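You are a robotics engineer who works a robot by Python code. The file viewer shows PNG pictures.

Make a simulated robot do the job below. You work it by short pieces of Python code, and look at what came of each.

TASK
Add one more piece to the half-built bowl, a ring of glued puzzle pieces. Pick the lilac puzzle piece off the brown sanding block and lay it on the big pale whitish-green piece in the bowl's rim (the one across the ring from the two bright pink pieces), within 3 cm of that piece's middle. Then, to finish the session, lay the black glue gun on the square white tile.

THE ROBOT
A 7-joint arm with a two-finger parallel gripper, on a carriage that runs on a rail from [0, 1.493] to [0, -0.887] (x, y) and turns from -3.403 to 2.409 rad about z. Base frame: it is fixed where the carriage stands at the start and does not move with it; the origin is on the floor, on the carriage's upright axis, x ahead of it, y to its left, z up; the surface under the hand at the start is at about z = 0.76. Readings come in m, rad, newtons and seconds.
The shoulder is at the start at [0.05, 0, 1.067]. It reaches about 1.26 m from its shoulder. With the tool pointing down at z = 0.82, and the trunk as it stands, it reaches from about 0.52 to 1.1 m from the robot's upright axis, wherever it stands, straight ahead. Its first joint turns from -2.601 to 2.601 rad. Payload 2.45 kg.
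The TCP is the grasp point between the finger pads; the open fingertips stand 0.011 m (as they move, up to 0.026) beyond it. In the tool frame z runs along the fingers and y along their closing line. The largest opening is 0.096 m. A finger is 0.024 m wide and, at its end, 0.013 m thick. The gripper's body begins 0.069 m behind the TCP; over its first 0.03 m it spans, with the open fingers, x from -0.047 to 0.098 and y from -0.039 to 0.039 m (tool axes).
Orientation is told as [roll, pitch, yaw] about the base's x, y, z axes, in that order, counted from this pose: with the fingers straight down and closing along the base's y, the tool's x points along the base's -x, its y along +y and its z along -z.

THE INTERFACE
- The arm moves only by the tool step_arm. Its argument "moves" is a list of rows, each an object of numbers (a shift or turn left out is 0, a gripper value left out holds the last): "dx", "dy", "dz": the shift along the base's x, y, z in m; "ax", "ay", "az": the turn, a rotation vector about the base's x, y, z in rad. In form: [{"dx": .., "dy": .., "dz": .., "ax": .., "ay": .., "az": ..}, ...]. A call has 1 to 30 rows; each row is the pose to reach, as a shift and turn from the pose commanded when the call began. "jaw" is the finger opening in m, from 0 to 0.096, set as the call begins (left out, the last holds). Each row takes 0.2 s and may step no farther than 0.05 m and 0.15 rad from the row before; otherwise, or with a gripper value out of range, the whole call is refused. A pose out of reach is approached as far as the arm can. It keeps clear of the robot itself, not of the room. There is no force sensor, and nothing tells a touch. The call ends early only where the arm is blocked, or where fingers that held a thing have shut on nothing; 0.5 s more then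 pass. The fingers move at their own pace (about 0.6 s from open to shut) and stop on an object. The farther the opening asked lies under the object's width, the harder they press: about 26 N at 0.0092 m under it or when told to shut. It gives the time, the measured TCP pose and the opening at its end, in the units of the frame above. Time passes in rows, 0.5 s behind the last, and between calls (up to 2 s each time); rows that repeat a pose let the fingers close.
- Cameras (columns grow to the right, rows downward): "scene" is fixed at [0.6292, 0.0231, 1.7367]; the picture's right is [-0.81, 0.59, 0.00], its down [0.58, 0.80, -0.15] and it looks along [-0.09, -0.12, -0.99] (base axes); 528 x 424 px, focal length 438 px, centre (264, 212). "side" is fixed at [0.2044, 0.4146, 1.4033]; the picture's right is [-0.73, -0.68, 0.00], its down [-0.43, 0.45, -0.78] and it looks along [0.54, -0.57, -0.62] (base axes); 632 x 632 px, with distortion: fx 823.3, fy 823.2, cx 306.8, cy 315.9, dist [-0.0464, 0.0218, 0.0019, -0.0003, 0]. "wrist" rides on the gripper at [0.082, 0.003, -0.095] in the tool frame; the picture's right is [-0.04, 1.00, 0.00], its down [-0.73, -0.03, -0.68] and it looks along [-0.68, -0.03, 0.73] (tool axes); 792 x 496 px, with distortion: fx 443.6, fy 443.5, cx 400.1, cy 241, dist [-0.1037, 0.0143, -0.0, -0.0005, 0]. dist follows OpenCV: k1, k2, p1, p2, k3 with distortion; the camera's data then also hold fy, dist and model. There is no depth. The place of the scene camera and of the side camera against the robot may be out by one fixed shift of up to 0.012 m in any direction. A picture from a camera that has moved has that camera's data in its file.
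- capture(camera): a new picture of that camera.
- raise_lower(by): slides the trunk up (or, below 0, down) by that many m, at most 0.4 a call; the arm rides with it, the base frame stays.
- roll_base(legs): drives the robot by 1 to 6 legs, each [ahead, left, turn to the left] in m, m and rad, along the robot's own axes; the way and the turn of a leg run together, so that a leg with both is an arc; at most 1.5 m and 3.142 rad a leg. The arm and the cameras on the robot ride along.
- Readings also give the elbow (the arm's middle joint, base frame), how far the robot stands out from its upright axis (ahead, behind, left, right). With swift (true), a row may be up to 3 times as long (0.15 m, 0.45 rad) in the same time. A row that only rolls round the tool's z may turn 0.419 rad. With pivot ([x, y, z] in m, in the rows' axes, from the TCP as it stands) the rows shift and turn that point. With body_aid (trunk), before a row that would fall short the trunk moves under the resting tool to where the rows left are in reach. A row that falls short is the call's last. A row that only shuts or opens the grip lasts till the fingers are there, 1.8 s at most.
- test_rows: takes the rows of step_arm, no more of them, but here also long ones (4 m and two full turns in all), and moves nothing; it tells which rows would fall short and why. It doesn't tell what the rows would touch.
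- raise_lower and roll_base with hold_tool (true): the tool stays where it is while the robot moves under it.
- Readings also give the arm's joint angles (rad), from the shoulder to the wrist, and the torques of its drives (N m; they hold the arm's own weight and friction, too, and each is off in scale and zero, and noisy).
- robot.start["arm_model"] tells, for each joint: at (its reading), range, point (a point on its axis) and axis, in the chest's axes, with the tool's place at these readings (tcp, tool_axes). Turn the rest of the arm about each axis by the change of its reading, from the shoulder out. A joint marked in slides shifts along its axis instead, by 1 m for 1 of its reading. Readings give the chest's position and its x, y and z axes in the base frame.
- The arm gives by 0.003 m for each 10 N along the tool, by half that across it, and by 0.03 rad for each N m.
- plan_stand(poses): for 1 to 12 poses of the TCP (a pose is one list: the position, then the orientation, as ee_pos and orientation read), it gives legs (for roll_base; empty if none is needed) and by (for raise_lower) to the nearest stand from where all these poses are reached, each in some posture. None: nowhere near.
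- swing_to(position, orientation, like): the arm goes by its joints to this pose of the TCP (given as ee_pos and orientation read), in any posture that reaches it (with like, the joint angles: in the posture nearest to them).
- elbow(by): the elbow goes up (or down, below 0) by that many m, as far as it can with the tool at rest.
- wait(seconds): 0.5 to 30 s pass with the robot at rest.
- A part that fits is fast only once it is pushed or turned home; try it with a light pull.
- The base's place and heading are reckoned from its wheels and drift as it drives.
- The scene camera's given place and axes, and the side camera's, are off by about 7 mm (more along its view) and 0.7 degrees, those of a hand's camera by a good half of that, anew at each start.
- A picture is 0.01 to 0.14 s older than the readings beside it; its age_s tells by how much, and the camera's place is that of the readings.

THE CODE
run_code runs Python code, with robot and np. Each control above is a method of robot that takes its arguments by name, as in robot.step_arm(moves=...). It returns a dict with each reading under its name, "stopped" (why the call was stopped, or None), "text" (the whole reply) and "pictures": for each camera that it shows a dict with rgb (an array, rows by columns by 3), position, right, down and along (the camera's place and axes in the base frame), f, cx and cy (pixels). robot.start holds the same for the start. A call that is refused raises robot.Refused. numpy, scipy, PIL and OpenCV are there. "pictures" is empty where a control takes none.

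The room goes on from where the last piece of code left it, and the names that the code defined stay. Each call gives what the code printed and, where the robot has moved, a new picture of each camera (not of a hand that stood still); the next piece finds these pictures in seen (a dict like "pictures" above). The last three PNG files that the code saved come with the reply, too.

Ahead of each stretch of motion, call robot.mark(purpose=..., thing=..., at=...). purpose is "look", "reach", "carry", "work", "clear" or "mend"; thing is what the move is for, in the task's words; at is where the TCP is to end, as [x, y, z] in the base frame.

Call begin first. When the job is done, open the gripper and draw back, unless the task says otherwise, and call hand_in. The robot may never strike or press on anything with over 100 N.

Request:
begin()

```text
The code runs in /workdir/runs/start0.
t: 0.0
ee_pos: [0.6384, -0.1118, 0.9854]
orientation: [0.001, 0.002, 0.001]
width: 0.096
joint angles: [0.187, 1.792, 0.065, 0.089, 0.0, -1.792, -0.187]
joint torques: [2.97, 21.21, 8.37, 4.51, 0.1, 0.03, 0.37]
elbow: [0.5445, -0.0928, 1.1794]
trunk travel left (down, up): [-0.572, 0.138]
robot x, y, heading: [-0.0007, -0.0007, 0.002]
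stands out: [0.686, 0.267, 1.703, 1.097]
chest position: [-0.0001, 0.0004, 1.0659]
chest axes: [[1.0, 0.0, 0.0], [0.0, 1.0, 0.0], [0.0, 0.0, 1.0]]
at 0 s; pictures: scene, wrist, side
```

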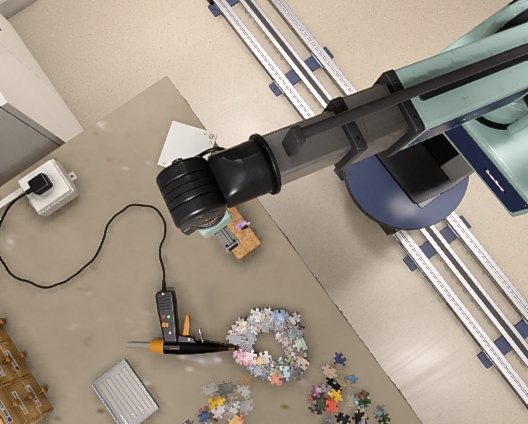

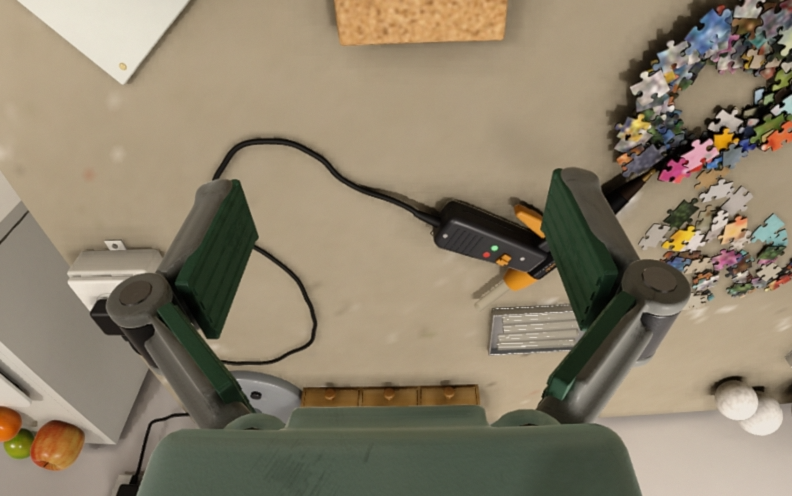

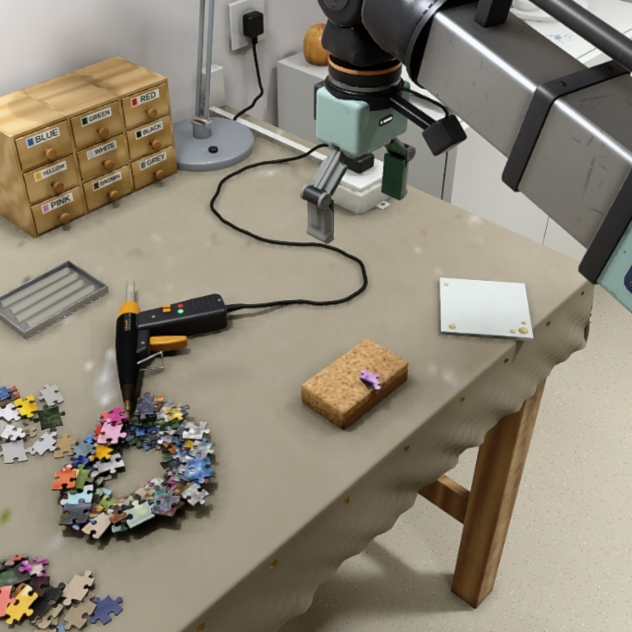

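```python
from PIL import Image
import cv2
S=robot.start
print(S.keys())
for k,v in S.items():
    if k not in('pictures','text'): print(k,v)
P=S['pictures']
for k,p in P.items():
    print(k,{a:b for a,b in p.items() if a!='rgb'})
def crop(p,x0,y0,x1,y1,s,name):
    im=Image.fromarray(np.asarray(p['rgb']).astype(np.uint8)).crop((x0,y0,x1,y1))
    im=im.resize((int((x1-x0)*s),int((y1-y0)*s)),Image.BICUBIC); im.save(name)
crop(P['side'],30,370,250,560,5,'a.png')
crop(P['scene'],210,290,330,400,8,'b.png')
crop(P['side'],280,310,440,450,6,'c.png')
```

```text
dict_keys(['stopped', 'text', 't', 'ee_pos', 'orientation', 'width', 'joint angles', 'joint torques', 'elbow', 'trunk travel left (down, up)', 'robot x, y, heading', 'stands out', 'chest position', 'chest axes', 'pictures', 'arm_model'])
stopped None
t 0.0
ee_pos [0.6384, -0.1118, 0.9854]
orientation [0.001, 0.002, 0.001]
width 0.096
joint angles [0.187, 1.792, 0.065, 0.089, 0.0, -1.792, -0.187]
joint torques [2.97, 21.21, 8.37, 4.51, 0.1, 0.03, 0.37]
elbow [0.5445, -0.0928, 1.1794]
trunk travel left (down, up) [-0.572, 0.138]
robot x, y, heading [-0.0007, -0.0007, 0.002]
stands out [0.686, 0.267, 1.703, 1.097]
chest position [-0.0001, 0.0004, 1.0659]
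chest axes [[1.0, 0.0, 0.0], [0.0, 1.0, 0.0], [0.0, 0.0, 1.0]]
arm_model {'at': [0.18762, 1.79315, 0.06458, 0.08971, 0.0, -1.79315, -0.18745], 'range': [[-2.56563, 2.56563], [0.66323, 2.40855], [0.0, 0.29671], [0.0, 0.29671], [-2.86234, 2.86234], [-2.00713, 2.00713], [-3.00197, 3.00197]], 'point': [[0.05, 0.0, -0.13], [0.05, 0.0, 0.0], [0.4377, -0.0736, 0.0892], [0.5429, -0.0935, 0.1134], [0.5429, -0.0935, 0.1134], [0.6387, -0.1117, 0.1355], [0.6387, -0.1117, 0.0705]], 'axis': [[0.0, 0.0, -1.0], [-0.1865, -0.9825, 0.0], [0.9583, -0.1819, 0.2205], [0.9583, -0.1819, 0.2205], [0.9583, -0.1819, 0.2205], [-0.1865, -0.9825, 0.0], [0.0, 0.0, -1.0]], 'slides': [False, False, True, True, False, False, False], 'tcp': [0.6387, -0.1117, -0.0811], 'tool_axes': [[-1.0, 0.0001, 0.0], [0.0001, 1.0, 0.0], [0.0, 0.0, -1.0]]}
scene {'position': array([0.6292, 0.0231, 1.7367]), 'right': array([-0.8089,  0.5879,  0.    ]), 'down': array([ 0.5811,  0.7996, -0.1512]), 'along': array([-0.0889, -0.1223, -0.9885]), 'f': 437.9, 'cx': 264.0, 'cy': 212.0, 'age_s': 0.052}
wrist {'position': array([ 0.5564, -0.1073,  1.0808]), 'right': array([0.0407, 0.9992, 0.0012]), 'down': array([ 0.7336, -0.0307,  0.6789]), 'along': array([ 0.6784, -0.0268, -0.7342]), 'f': 443.6, 'cx': 400.1, 'cy': 241.0, 'fy': 443.5, 'dist': array([-0.1037,  0.0143, -0.    , -0.0005,  0.    ]), 'model': 'radial', 'age_s': 0.041}
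side {'position': array([0.2044, 0.4146, 1.4033]), 'right': array([-0.7286, -0.6849,  0.    ]), 'down': array([-0.4275,  0.4548, -0.7812]), 'along': array([ 0.5351, -0.5692, -0.6242]), 'f': 823.3, 'cx': 306.8, 'cy': 315.9, 'fy': 823.2, 'dist': array([-0.0464,  0.0218,  0.0019, -0.0003,  0.    ]), 'model': 'radial', 'age_s': 0.022}
at 0 s; pictures: a.png, b.png, c.png
```

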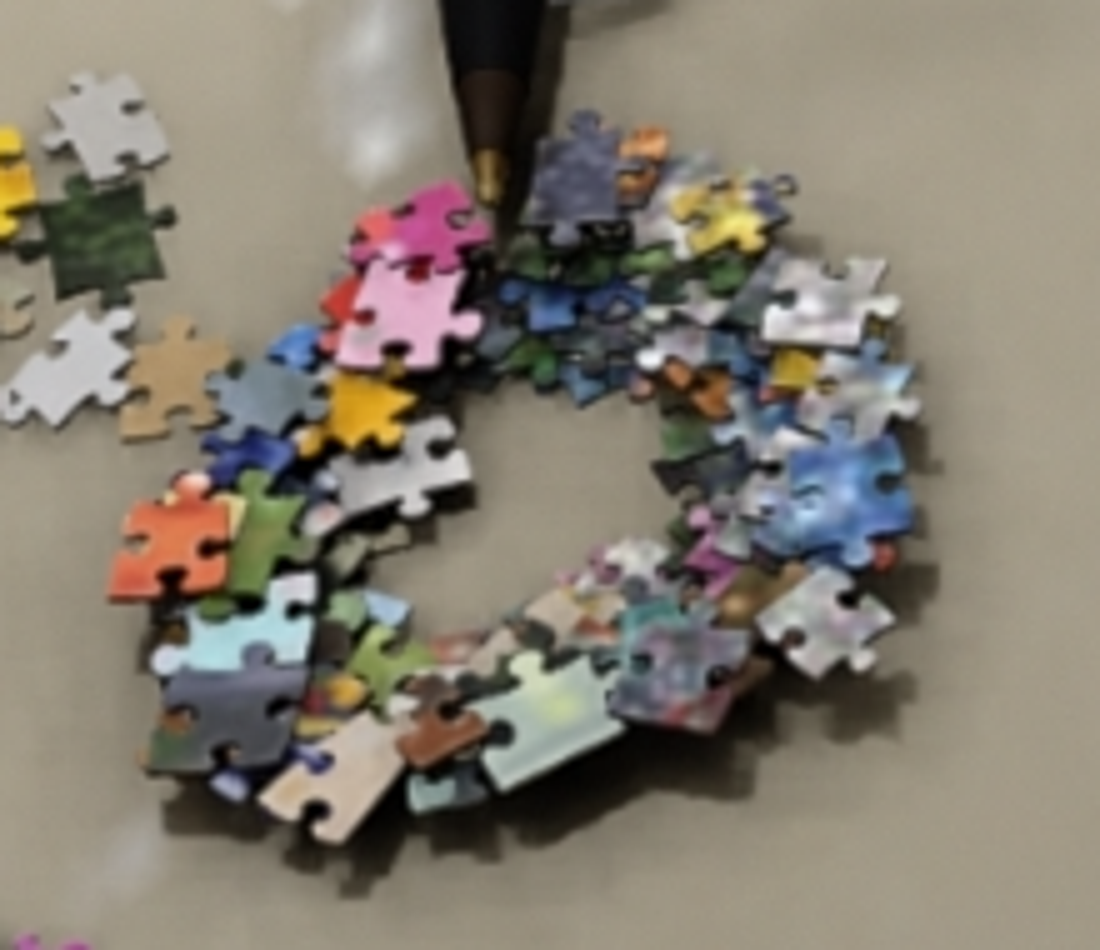

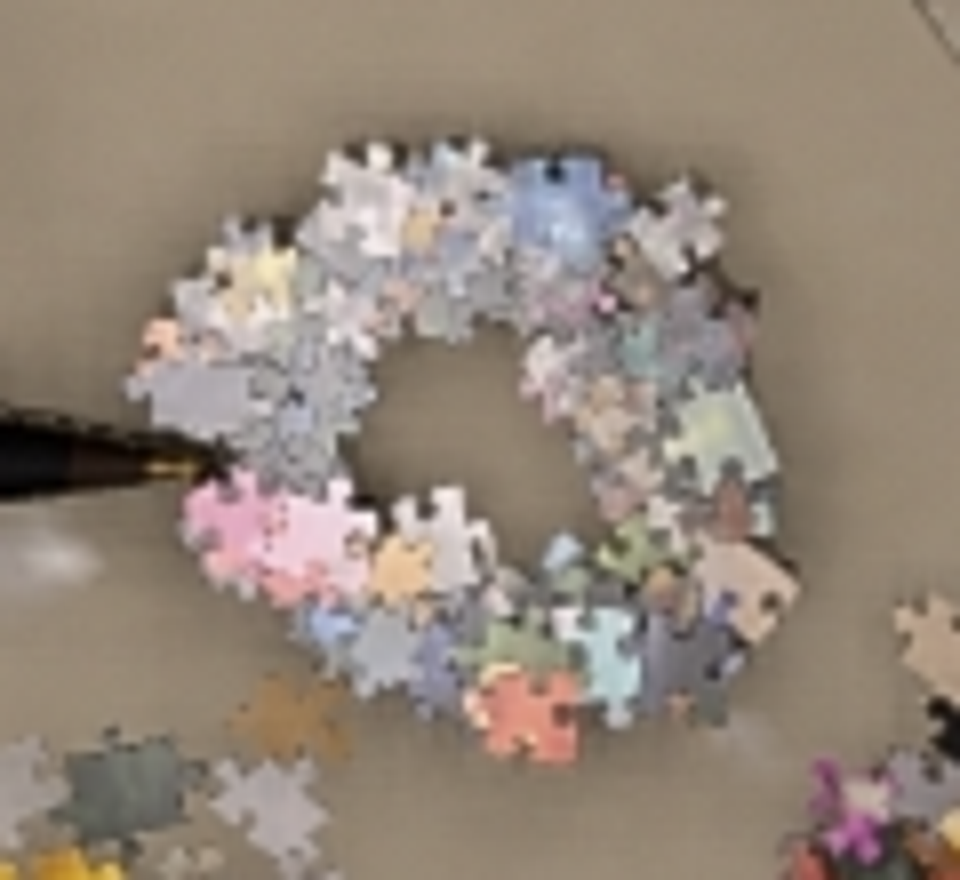

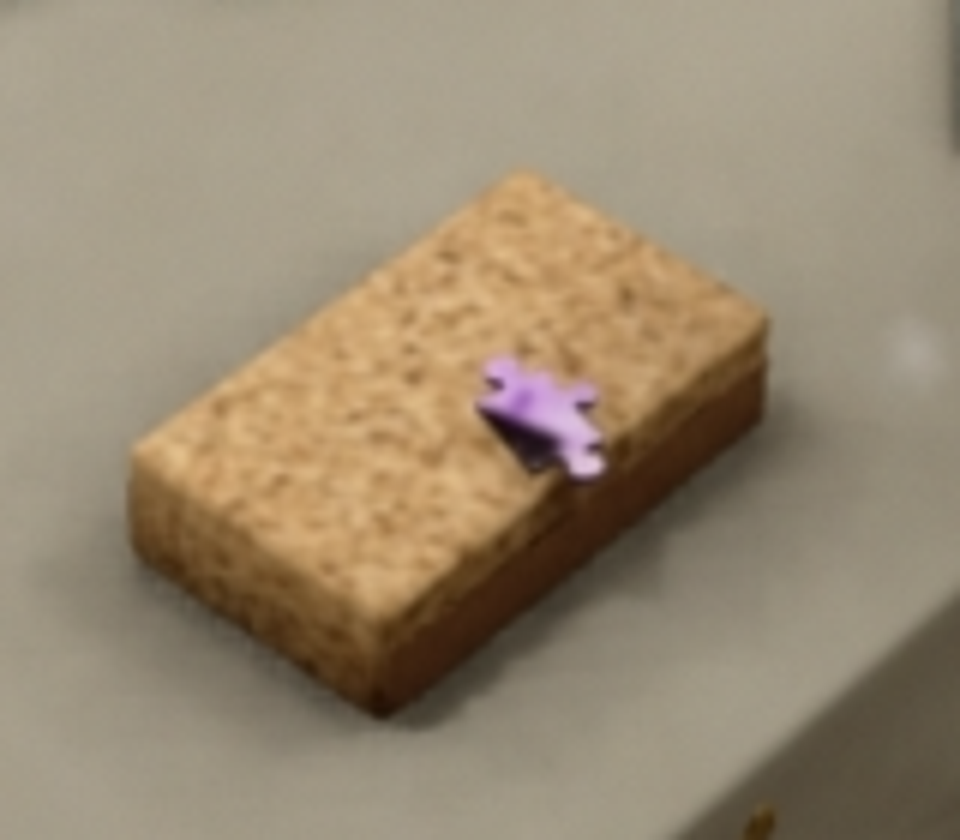

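```python
def ray(p,u,v):
    fy=p.get('fy',p['f'])
    K=np.array([[p['f'],0,p['cx']],[0,fy,p['cy']],[0,0,1]])
    d=np.array(p.get('dist',np.zeros(5)),float)
    n=cv2.undistortPointsIter(np.array([[[u,v]]],float),K,d,None,None,(3,50,1e-9))[0,0]
    r=n[0]*np.array(p['right'])+n[1]*np.array(p['down'])+np.array(p['along'])
    return np.array(p['position'],float),r/np.linalg.norm(r)
def onz(p,u,v,z):
    o,r=ray(p,u,v); return o+r*(z-o[2])/r[2]
def proj(p,X):
    X=np.atleast_2d(X)-np.array(p['position'])
    C=np.stack([X@p['right'],X@p['down'],X@p['along']],1)
    fy=p.get('fy',p['f'])
    K=np.array([[p['f'],0,p['cx']],[0,fy,p['cy']],[0,0,1]])
    d=np.array(p.get('dist',np.zeros(5)),float)
    return cv2.projectPoints(C,np.zeros(3),np.zeros(3),K,d)[0].reshape(-1,2)
def tri(*obs):
    A=np.zeros((3,3));b=np.zeros(3);R=[]
    for p,u,v in obs:
        o,r=ray(p,u,v);M=np.eye(3)-np.outer(r,r);A+=M;b+=M@o;R.append((o,M))
    X=np.linalg.solve(A,b)
    return X.round(4),[round(float(np.linalg.norm(M@(X-o))),4) for o,M in R]
np.set_printoptions(precision=4,suppress=True)
crop(P['scene'],210,195,280,270,12,'a.png')
crop(P['scene'],115,270,255,380,7,'b.png')
crop(P['side'],90,265,260,435,6,'c.png')
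sc,sd,w0=P['scene'],P['side'],P['wrist']
print('green',tri((sc,210+722/8,290+438/8),(sd,30+552/5,370+718/5)))
print('piece',tri((sc,242,226),(sd,370.5,379)))
```

```text
green (array([0.6455, 0.1747, 0.7892]), [0.0037, 0.0037])
piece (array([ 0.5985, -0.0983,  0.8025]), [0.0038, 0.0038])
at 0 s; pictures: a.png, b.png, c.png
```

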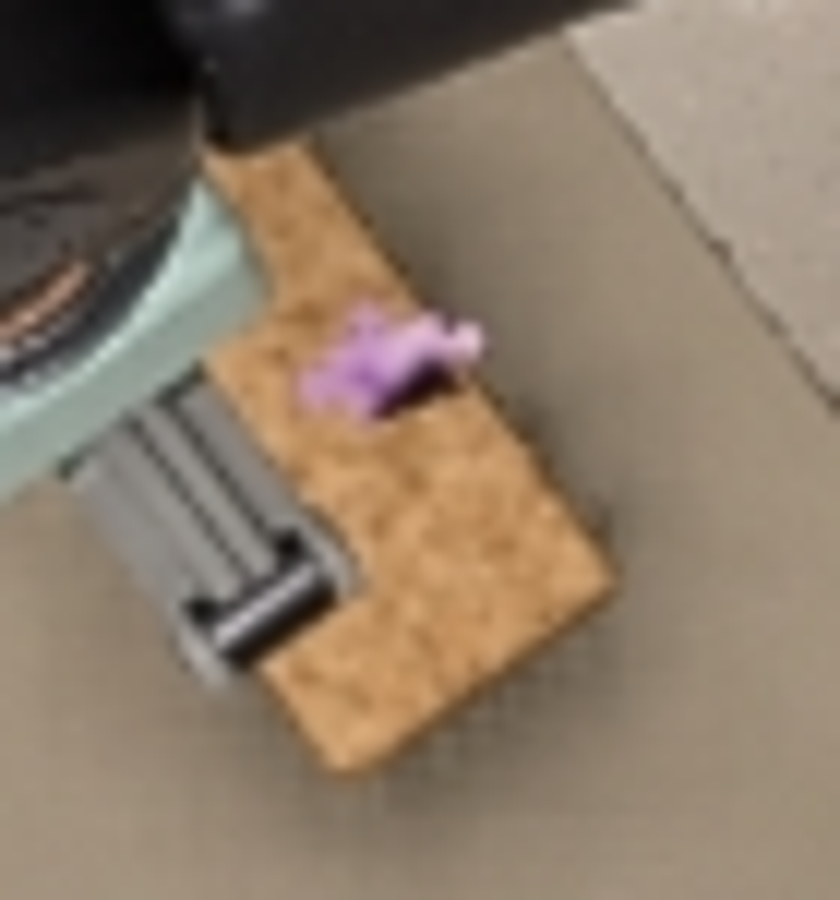

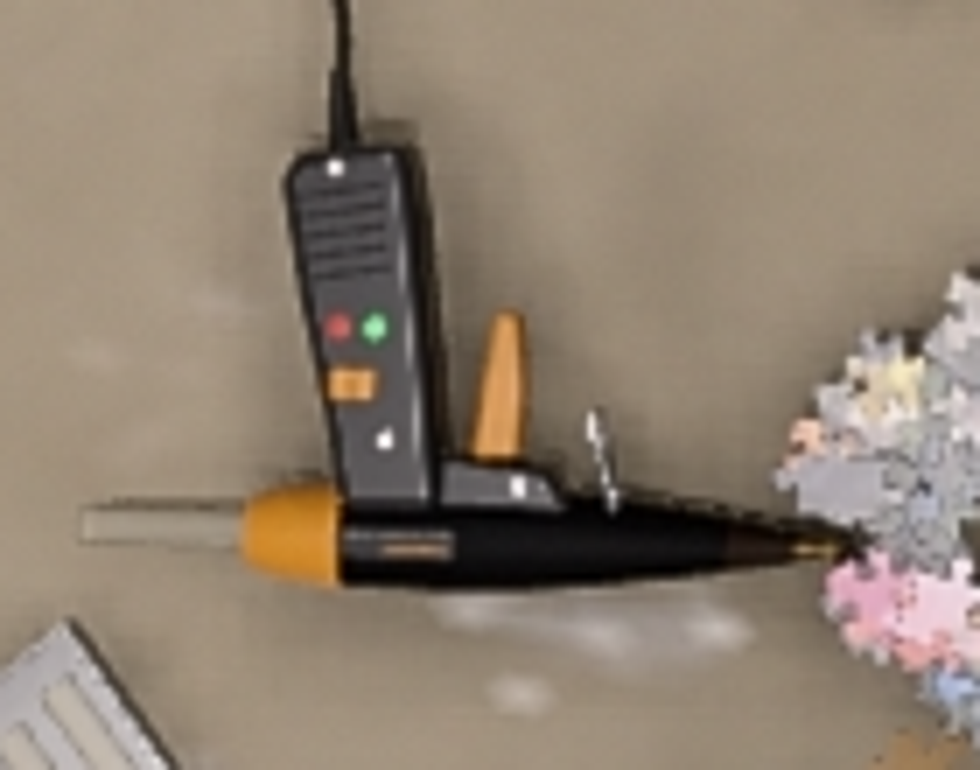

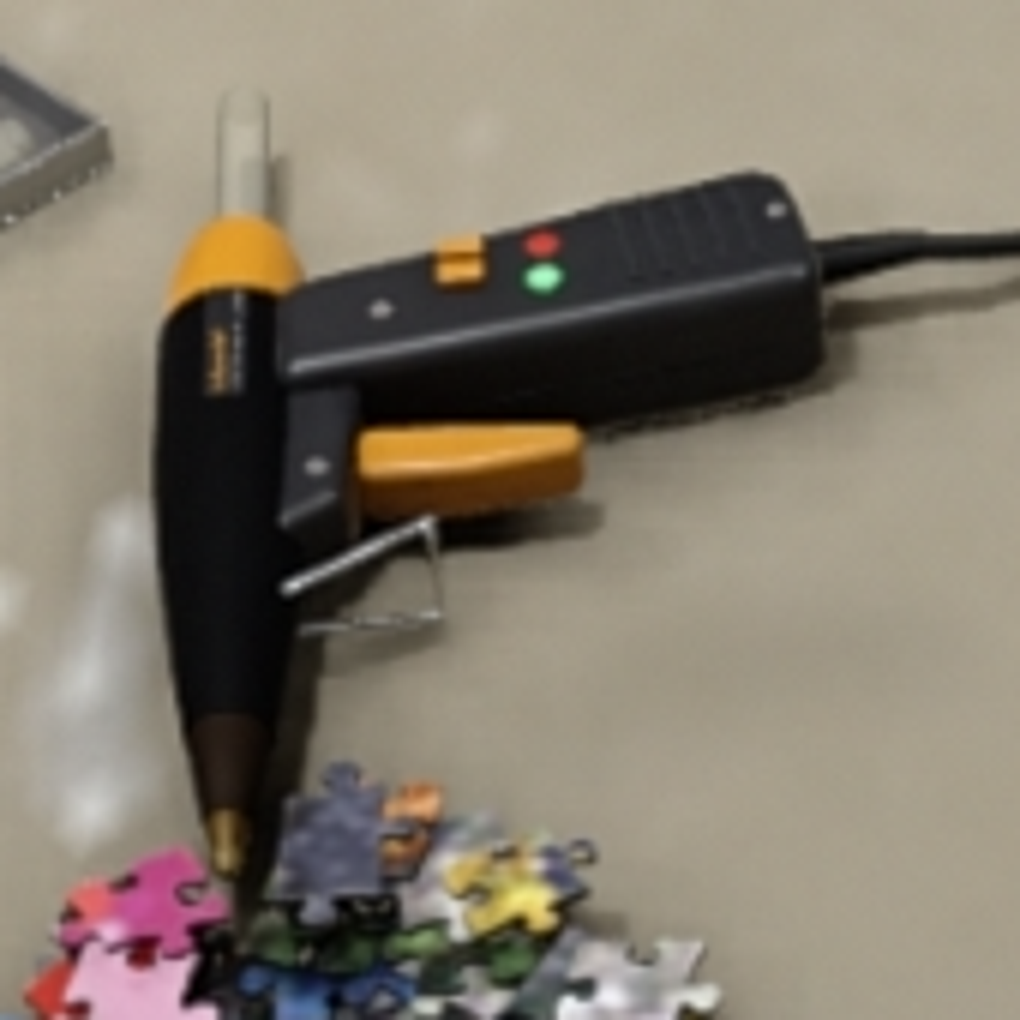

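```python
crop(w0,410,170,670,330,4,'a.png')
crop(w0,0,0,530,110,2.5,'b.png')
crop(sd,420,260,560,360,7,'c.png')
```

```text
at 0 s; pictures: a.png, b.png, c.png
```

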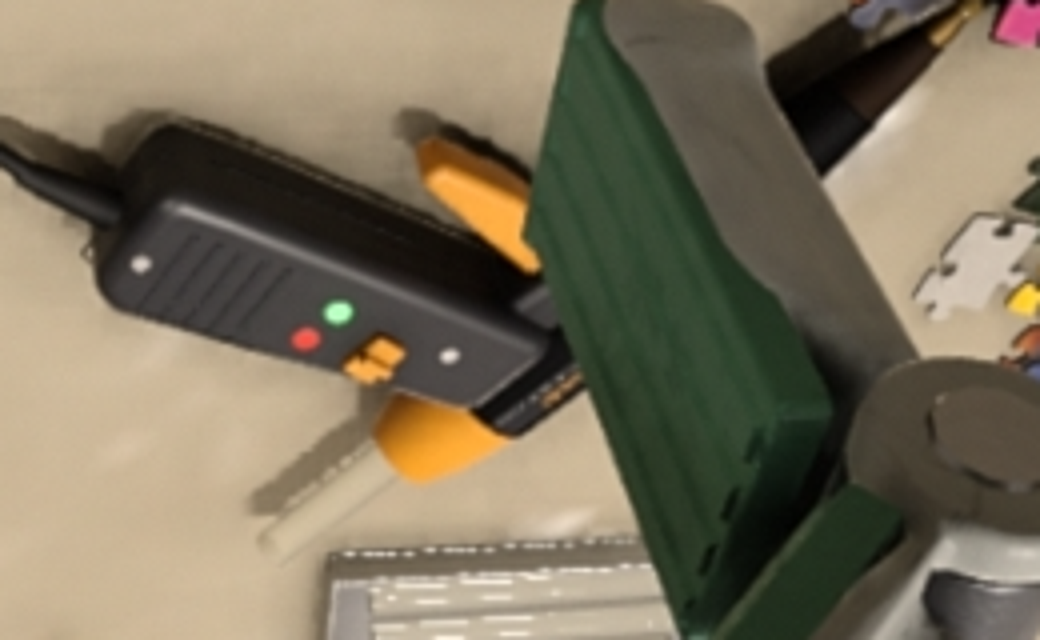

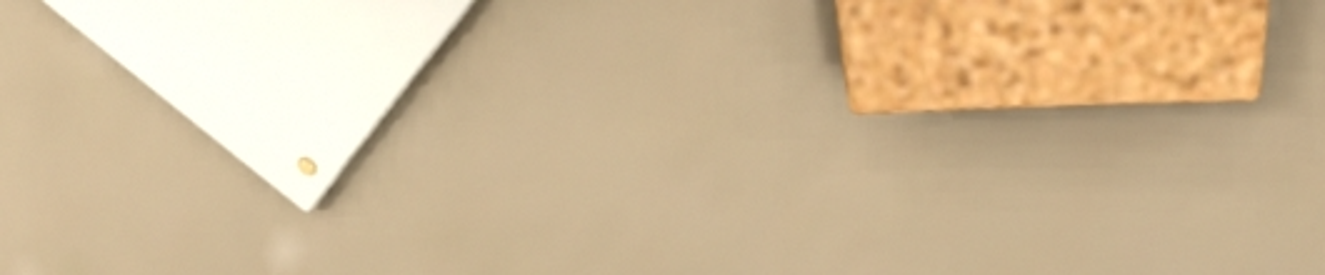

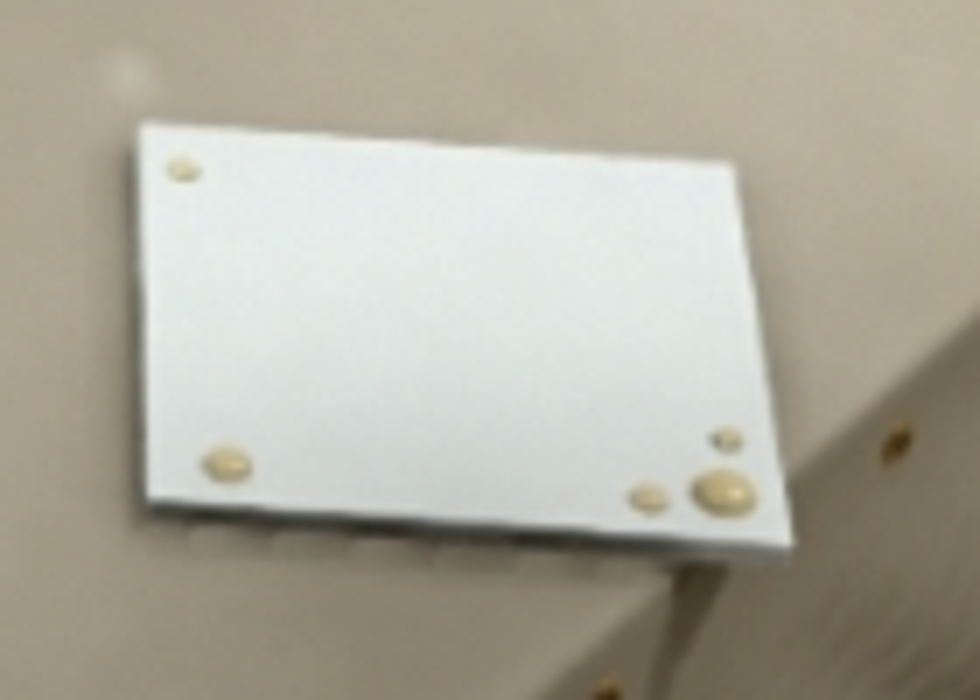

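```python
crop(sc,145,105,235,185,10,'a.png')
crop(w0,600,0,792,200,5,'b.png')
crop(sd,285,120,435,260,6,'c.png')
```

```text
at 0 s; pictures: a.png, b.png, c.png
```

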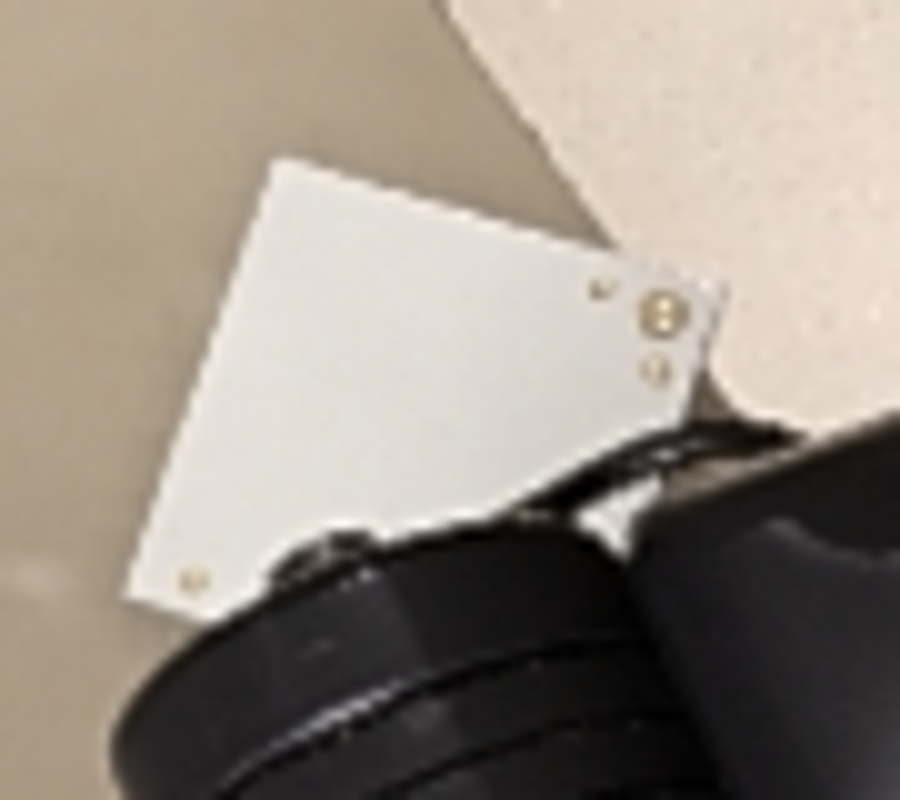

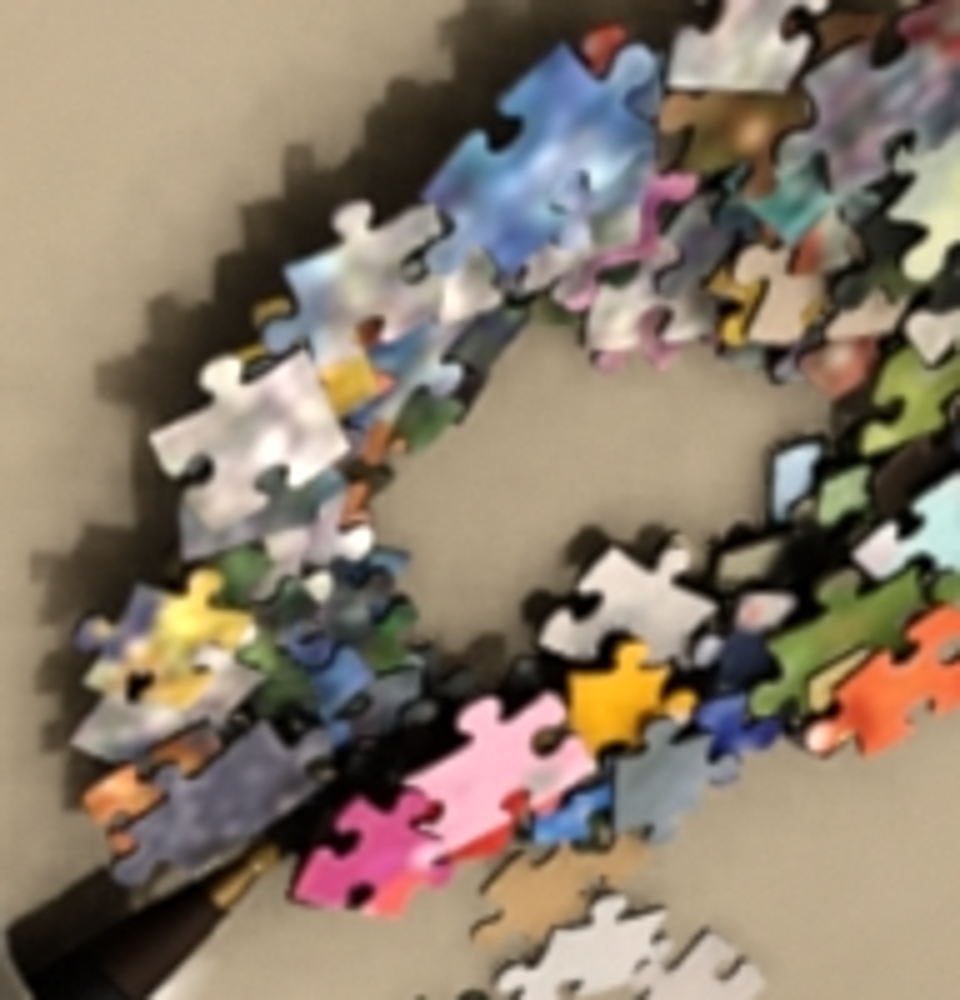

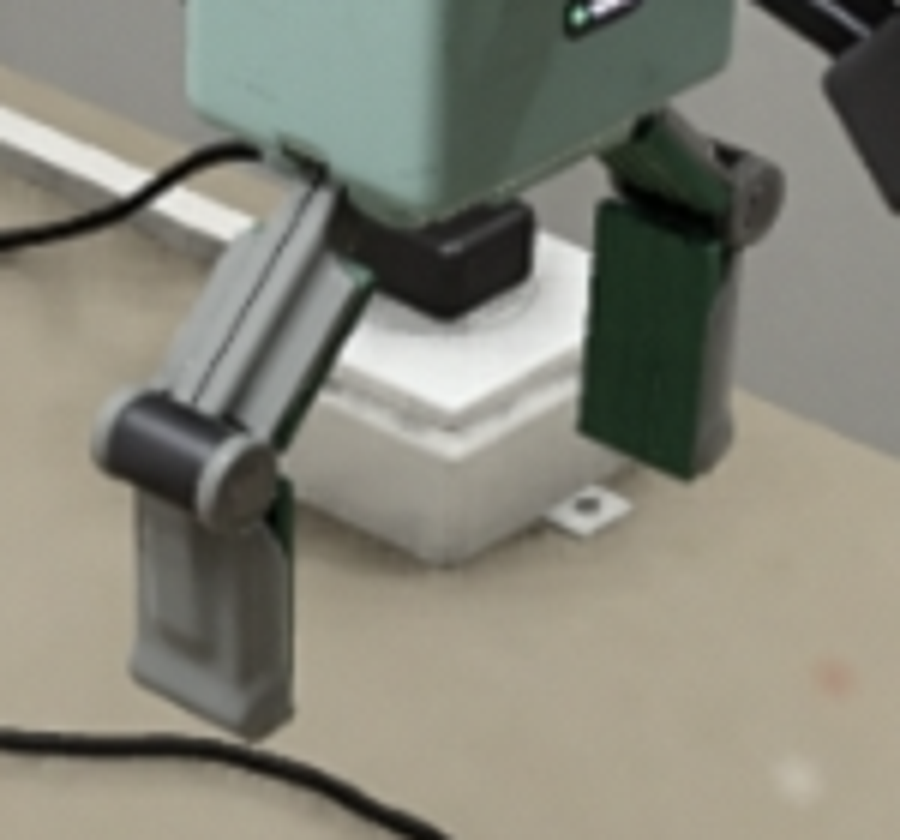

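```python
from scipy.optimize import least_squares
from scipy.spatial.transform import Rotation as Rot
R0=np.diag([-1.,1,-1])
def toolR(o): return Rot.from_euler('xyz',o).as_matrix()@R0
views={'sc':dict(p=sc,cam='scene'),'sd':dict(p=sd,cam='side'),'w0':dict(p=w0,cam='wrist')}
def corr(p,x):
    B=np.stack([p['right'],p['down'],p['along']],1)
    U,_,Vt=np.linalg.svd(B);B=U@Vt
    B2=B@Rot.from_rotvec(x[3:6]).as_matrix()
    q=dict(p);q['position']=np.array(p['position'])+B@x[:3]
    q['right'],q['down'],q['along']=B2[:,0],B2[:,1],B2[:,2]
    return q
obs={
'gled':{'sc':(115+375/7,270+327/7),'sd':(90+543/6,265+277/6),'w0':(410+339/4,170+313/4)},
'rled':{'sc':(115+338/7,270+327/7),'sd':(90+541/6,265+243/6),'w0':(410+305/4,170+339/4)},
'scr1':{'sc':(115+335/7,270+167/7),'sd':(90+777/6,265+209/6),'w0':(410+141/4,170+263/4)},
'scr2':{'sc':(115+385/7,270+439/7),'sd':(90+380/6,265+308/6),'w0':(410+450/4,170+355/4)},
'scr3':{'sc':(115+518/7,270+487/7),'sd':(90+317/6,265+465/6)},
'nozb':{'sc':(115+793/7,270+549/7),'sd':(90+228/6,265+815/6),'w0':(600+222/5,897/5)},
'tileA':{'sc':(145+124/10,105+598/10),'sd':(420+140/7,260+123/7),'w0':(308/2.5,212/2.5)},
'tileB':{'sc':(145+276/10,105+155/10),'sd':(420+735/7,260+164/7)},
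'tileC':{'sc':(145+727/10,105+285/10),'sd':(420+794/7,260+546/7)},
'drop1':{'sc':(145+194/10,105+580/10),'sd':(420+183/7,260+169/7),'w0':(307/2.5,166/2.5)},
'drop2':{'sc':(145+663/10,105+313/10),'sd':(420+724/7,260+491/7)},
'drop3':{'sc':(145+601/10,105+288/10),'sd':(420+727/7,260+438/7)},
'blkA':{'sc':(210+340/12,195+778/12),'sd':(280+133/6,310+450/6),'w0':(1258/2.5,99/2.5)},
'blkB':{'sc':(210+618/12,195+578/12),'sd':(280+378/6,310+622/6)},
'blkD':{'sd':(280+525/6,310+166/6),'w0':(852/2.5,113/2.5)},
'redknob':{'sc':(210+617/8,290+183/8),'sd':(30+884/5,370+555/5),'w0':(600+604/5,45/5)},
'yel':{'sc':(210+402/8,290+568/8),'sd':(30+365/5,370+410/5),'w0':(600+617/5,703/5)},
'yel2':{'sc':(210+422/8,290+228/8),'sd':(30+795/5,370+369/5),'w0':(600+347/5,385/5)},
'green':{'sc':(210+722/8,290+438/8),'sd':(30+552/5,370+718/5)},
'tab':{'sd':(285+588/6,120+505/6),'w0':(115,245)},
'redspot':{'sd':(285+835/6,120+678/6),'w0':(89,174)},
}
ee0=np.array(S['ee_pos'])
known=[('sd',ee0+[0.011,-0.048,-0.011],(285+581/6,120+430/6),1.5),
('sd',ee0+[-0.011,-0.048,-0.011],(285+692/6,120+480/6),1.5),
('w0',ee0+[0.011,-0.048,-0.011],(258,237),4),('w0',ee0+[-0.011,-0.048,-0.011],(240,181),4),
('w0',ee0+[0.011,0.048,-0.011],(541,229),4),('w0',ee0+[-0.011,0.048,-0.011],(555,169),4)]
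for v,X,uv,s in known: print(v,proj(views[v]['p'],X),uv)
cams=['scene','side','wrist']
def BA(verbose=True):
    global CX,PT,V
    names=list(obs)
    X0=np.array([tri(*[(views[v]['p'],*uv) for v,uv in obs[n].items()])[0] for n in names])
    sig=np.array([.008,.008,.012,.01,.01,.01]*2+[.003,.003,.004,.006,.006,.006])
    def res(x):
        Q={k:corr(v['p'],x[6*cams.index(v['cam']):][:6]) for k,v in views.items()}
        r=[x[:18]/sig]
        for i,n in enumerate(names):
            for v,uv in obs[n].items():
                r.append((proj(Q[v],x[18+3*i:21+3*i])[0]-uv)/(0.5 if v[0]=='s' else 1.0))
        for v,X,uv,s in known: r.append((proj(Q[v],X)[0]-uv)/s)
        return np.concatenate(r)
    s=least_squares(res,np.r_[np.zeros(18),X0.ravel()],loss='soft_l1',x_scale=0.01)
    CX={c:s.x[6*i:6*i+6] for i,c in enumerate(cams)}
    PT={n:s.x[18+3*i:21+3*i] for i,n in enumerate(names)}
    V={k:corr(v['p'],CX[v['cam']]) for k,v in views.items()}
    cov=np.sqrt(np.diag(np.linalg.inv(s.jac.T@s.jac)))
    if verbose:
        print(CX,s.cost)
        for i,n in enumerate(names): print(n,PT[n],cov[18+3*i:21+3*i],{v:round(float(np.linalg.norm(proj(V[v],PT[n])[0]-uv)),1) for v,uv in obs[n].items()})
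        for v,X,uv,s in known: print(v,proj(V[v],X)[0]-uv)
BA()
```

```text
sd [[375.0623 201.07  ]] (381.8333333333333, 191.66666666666669)
sd [[392.0828 208.8419]] (400.3333333333333, 200.0)
w0 [[250.049  233.6284]] (258, 237)
w0 [[230.3674 177.7148]] (240, 181)
w0 [[547.5415 224.2751]] (541, 229)
w0 [[561.1406 166.1537]] (555, 169)
{'scene': array([ 0.001 ,  0.003 ,  0.0047,  0.0017, -0.0026, -0.0009]), 'side': array([-0.0033, -0.0008,  0.0015, -0.0124, -0.0044, -0.0036]), 'wrist': array([-0.0004, -0.0006, -0.0067, -0.002 , -0.0007,  0.0008])} 7.115507978531172
gled [ 0.8393 -0.031   0.7886] [0.0038 0.0017 0.004 ] {'sc': 0.2, 'sd': 0.1, 'w0': 0.2}
rled [ 0.8484 -0.0379  0.7881] [0.004  0.0017 0.004 ] {'sc': 0.1, 'sd': 0.1, 'w0': 0.1}
scr1 [ 0.8225 -0.0777  0.7881] [0.0037 0.0015 0.004 ] {'sc': 0.1, 'sd': 0.0, 'w0': 0.2}
scr2 [ 0.855  -0.0026  0.7886] [0.004  0.0019 0.004 ] {'sc': 0.0, 'sd': 0.1, 'w0': 0.2}
scr3 [0.8315 0.032  0.7838] [0.0039 0.0022 0.0041] {'sc': 0.1, 'sd': 0.1}
nozb [0.7754 0.0965 0.7756] [0.0033 0.0027 0.0041] {'sc': 0.7, 'sd': 0.1, 'w0': 0.9}
tileA [ 0.676  -0.329   0.7613] [0.0026 0.0037 0.0049] {'sc': 0.3, 'sd': 0.1, 'w0': 0.1}
tileB [ 0.5889 -0.3962  0.7605] [0.0023 0.0046 0.0051] {'sc': 0.1, 'sd': 0.1}
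tileC [ 0.5226 -0.3084  0.7614] [0.002  0.0036 0.0047] {'sc': 0.1, 'sd': 0.0}
drop1 [ 0.6613 -0.3224  0.7618] [0.0024 0.0036 0.0048] {'sc': 0.1, 'sd': 0.0, 'w0': 0.2}
drop2 [ 0.5385 -0.3111  0.7627] [0.002  0.0036 0.0047] {'sc': 0.0, 'sd': 0.0}
drop3 [ 0.5464 -0.3249  0.7617] [0.002  0.0038 0.0048] {'sc': 0.0, 'sd': 0.0}
blkA [ 0.651  -0.0428  0.7846] [0.0019 0.0014 0.0036] {'sc': 0.3, 'sd': 0.2, 'w0': 0.2}
blkB [ 0.5907 -0.0417  0.7844] [0.0018 0.0018 0.0039] {'sc': 0.5, 'sd': 0.2}
blkD [ 0.6506 -0.1509  0.7844] [0.0019 0.0015 0.0038] {'sd': 0.2, 'w0': 0.3}
redknob [0.6328 0.1094 0.7744] [0.0021 0.0027 0.0039] {'sc': 0.2, 'sd': 0.0, 'w0': 0.1}
yel [0.7376 0.1565 0.7729] [0.003  0.0033 0.0041] {'sc': 0.2, 'sd': 0.1, 'w0': 0.4}
yel2 [0.6831 0.0891 0.7726] [0.0024 0.0025 0.0039] {'sc': 0.7, 'sd': 0.3, 'w0': 0.4}
green [0.6485 0.178  0.7745] [0.0025 0.0035 0.0042] {'sc': 0.6, 'sd': 0.2}
tab [ 0.8474 -0.4211  0.759 ] [0.0092 0.0106 0.0101] {'sd': 0.1, 'w0': 0.4}
redspot [ 0.7597 -0.4062  0.7555] [0.0061 0.0085 0.0085] {'sd': 0.0, 'w0': 0.0}
sd [ 0.8011 -0.1366]
sd [-0.598  -0.5937]
w0 [-0.0018 -2.0497]
w0 [-0.0637  0.9446]
w0 [ 1.3832 -3.1917]
w0 [-0.2442  1.7776]
at 0 s; pictures: none, as the robot has not moved
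```

```python
for n,a,b in [('knobA',(318,390),(502,372)),('knobB',(465,338),(585,462)),('c1',(368,422),(478,405)),('c2',(368,305),(597,392))]:
    print(n,tri((V['sc'],210+a[0]/12,195+a[1]/12),(V['sd'],280+b[0]/6,310+b[1]/6)))
def rect(p,cx,cy,z,half,n=800,step=0.01,img=None):
    # top view: image up = +x, image left = +y
    g=(np.arange(n)+.5)/n*2*half-half
    Y,X=np.meshgrid(cy-g,cx-g)
    uv=proj(p,np.stack([X.ravel(),Y.ravel(),np.full(n*n,z)],1)).reshape(n,n,2).astype(np.float32)-0.5
    im=cv2.remap(np.asarray(p['rgb'] if img is None else img).astype(np.uint8),uv[...,0],uv[...,1],cv2.INTER_CUBIC)
    if step:
        for x in np.arange(np.ceil((cx-half)/step),(cx+half)/step)*step:
            r=int((cx+half-x)/(2*half)*n);cv2.putText(im,'%.2f'%x,(2,r+4),0,0.4,(255,255,0),1)
            for y in np.arange(np.ceil((cy-half)/step),(cy+half)/step)*step:
                c=int((cy+half-y)/(2*half)*n);cv2.drawMarker(im,(c,r),(0,255,255),0,5,1)
                cv2.putText(im,'%.2f'%y,(c-15,12),0,0.4,(255,255,0),1)
    return im
def avg(cam,n=8):
    L=[robot.capture(camera=cam)['pictures'][cam] for _ in range(n)]
    p=dict(L[-1]);p['rgb']=np.mean([np.asarray(l['rgb'],float) for l in L],0).round().astype(np.uint8);return p
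Image.fromarray(np.hstack([rect(V['sc'],0.607,-0.1,0.789,0.035,700),rect(V['sd'],0.607,-0.1,0.789,0.035,700)])).save('a.png')
crop(sd,350,360,392,400,22,'b.png')
Image.fromarray(np.hstack([rect(V['sc'],0.65,0.178,0.7745,0.045,700),rect(V['sd'],0.65,0.178,0.7745,0.045,700)])).save('c.png')
```

```text
knobA (array([ 0.6142, -0.1016,  0.7874]), [0.0, 0.0])
knobB (array([ 0.5874, -0.0933,  0.7886]), [0.0003, 0.0003])
c1 (array([ 0.6105, -0.0911,  0.7889]), [0.0004, 0.0004])
c2 (array([ 0.5979, -0.1088,  0.7881]), [0.0, 0.0])
at 0 s; pictures: a.png, b.png, c.png
```

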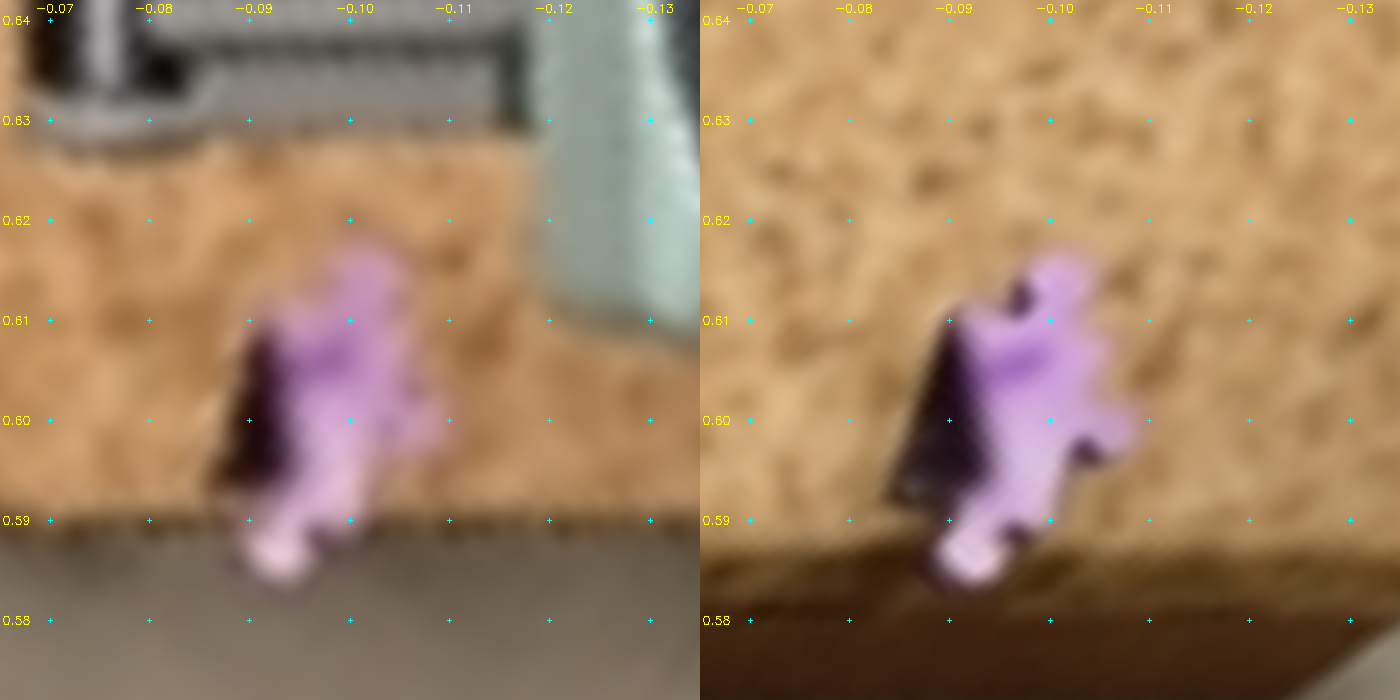

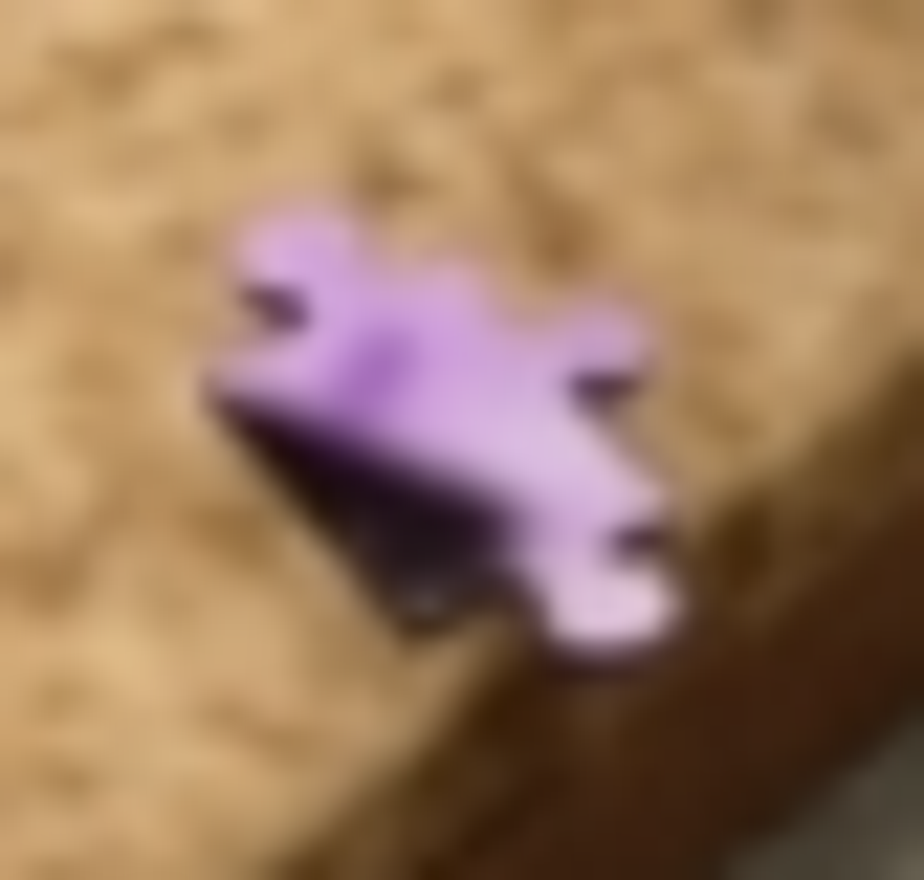

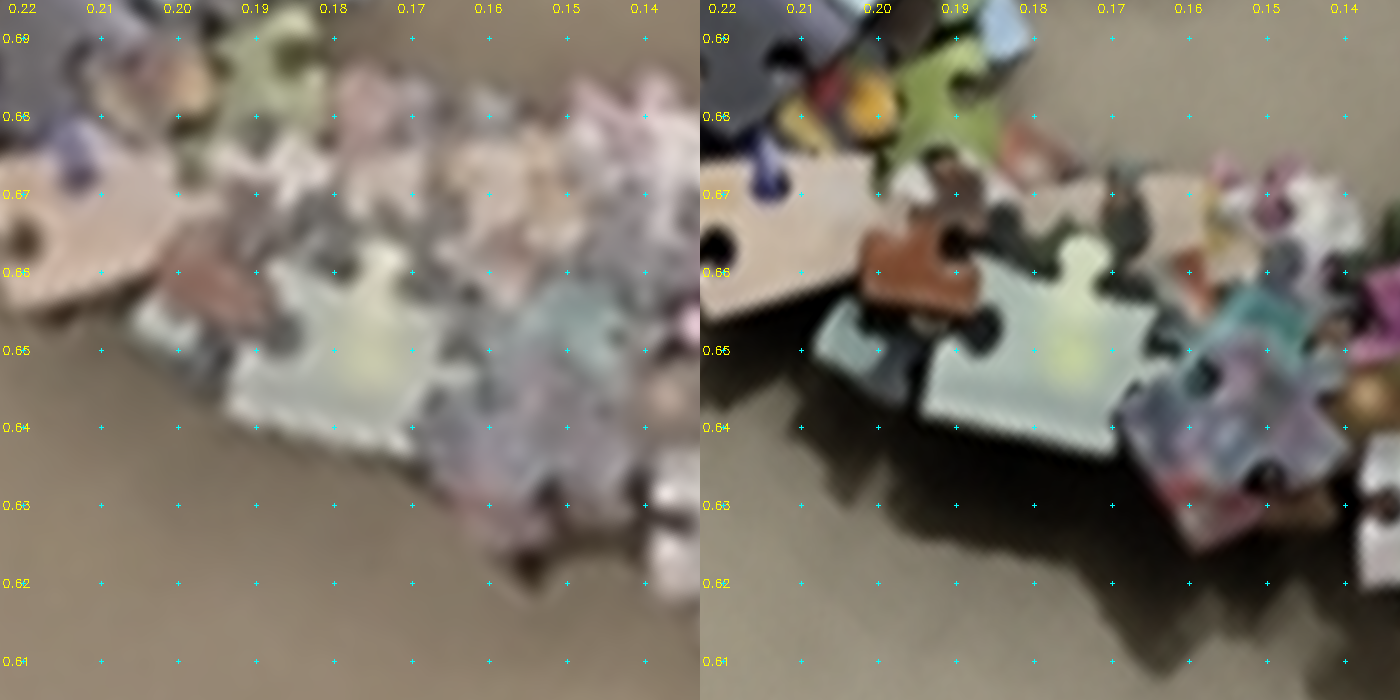

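```python
cmd={'p':np.array([0.6385,-0.1116,0.9852]),'yaw':0.0}
def ease(n):
    t=np.arange(1,n+1)/n; return 0.5-0.5*np.cos(np.pi*t)
def rows_line(p,yaw,n):
    d=np.array(p)-cmd['p'];a=yaw-cmd['yaw']
    return [dict(dx=float(d[0]*s),dy=float(d[1]*s),dz=float(d[2]*s),az=float(a*s)) for s in ease(n)]
def run(rows,jaw=None):
    global last
    kw={} if jaw is None else {'jaw':jaw}
    last=robot.step_arm(moves=rows,**kw)
    r=rows[-1]
    if not last['stopped']:
        cmd['p']=cmd['p']+[r.get('dx',0),r.get('dy',0),r.get('dz',0)];cmd['yaw']+=r.get('az',0)
    print(last['text']);print('stopped',last['stopped'],'cmd',cmd)
    return last
rows=rows_line([0.5995,-0.0988,0.855],-0.31,7)
print(robot.test_rows(moves=rows)['text'])
robot.mark(purpose='reach',thing='lilac puzzle piece',at=[0.5995,-0.0988,0.811])
r1=run(rows,jaw=0.036)
```

```text
every row is in reach
t: 2.0
ee_pos: [0.599, -0.0988, 0.8554]
orientation: [-0.001, 0.003, -0.309]
width: 0.0362
joint angles: [0.18, 1.581, 0.037, 0.061, 0.0, -1.585, 0.129]
joint torques: [2.72, 19.74, 1.77, -0.58, 0.11, 0.0, 0.33]
elbow: [0.5018, -0.0839, 1.0727]
joints allow a turn about the tool's z of: [2.793, -3.142]
trunk travel left (down, up): [-0.572, 0.138]
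robot x, y, heading: [-0.0007, -0.0007, 0.002]
stands out: [0.649, 0.267, 1.703, 1.097]
chest position: [-0.0001, 0.0004, 1.0659]
chest axes: [[1.0, 0.0, 0.0], [0.0, 1.0, 0.0], [0.0, 0.0, 1.0]]
stopped None cmd {'p': array([ 0.5995, -0.0988,  0.855 ]), 'yaw': -0.31}
at 2 s; pictures: scene, wrist, side
```

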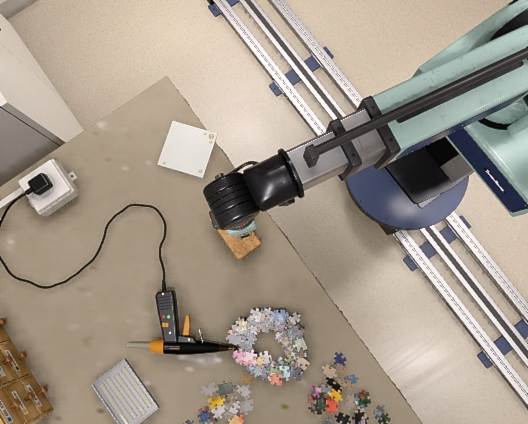

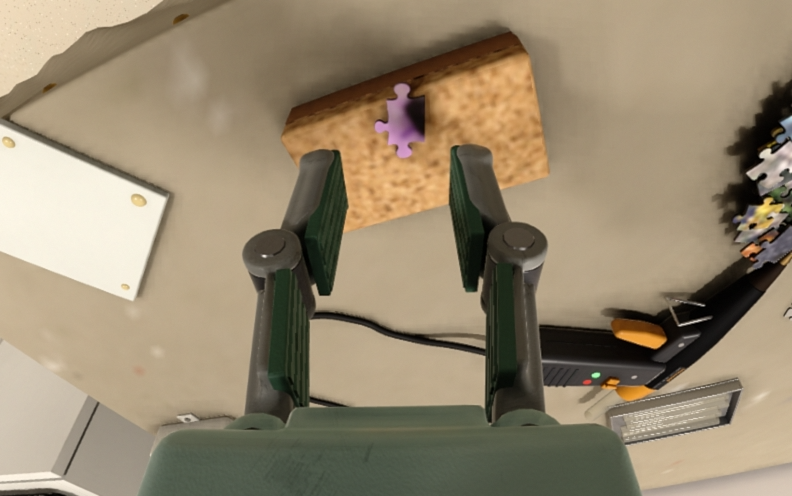

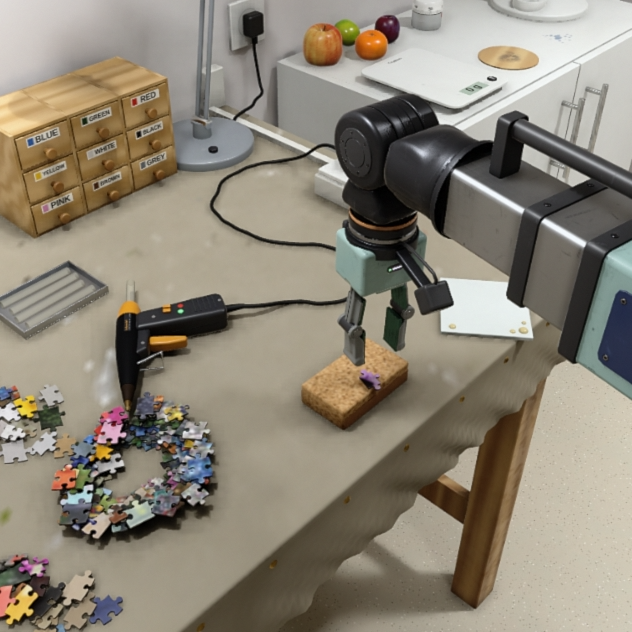

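```python
w1,sd1,sc1=seen['wrist'],seen['side'],seen['scene']
crop(w1,270,20,570,240,4,'a.png')
crop(sd1,330,300,420,400,10,'b.png')
crop(w1,0,100,220,440,3,'c.png')
```

```text
at 2 s; pictures: a.png, b.png, c.png
```

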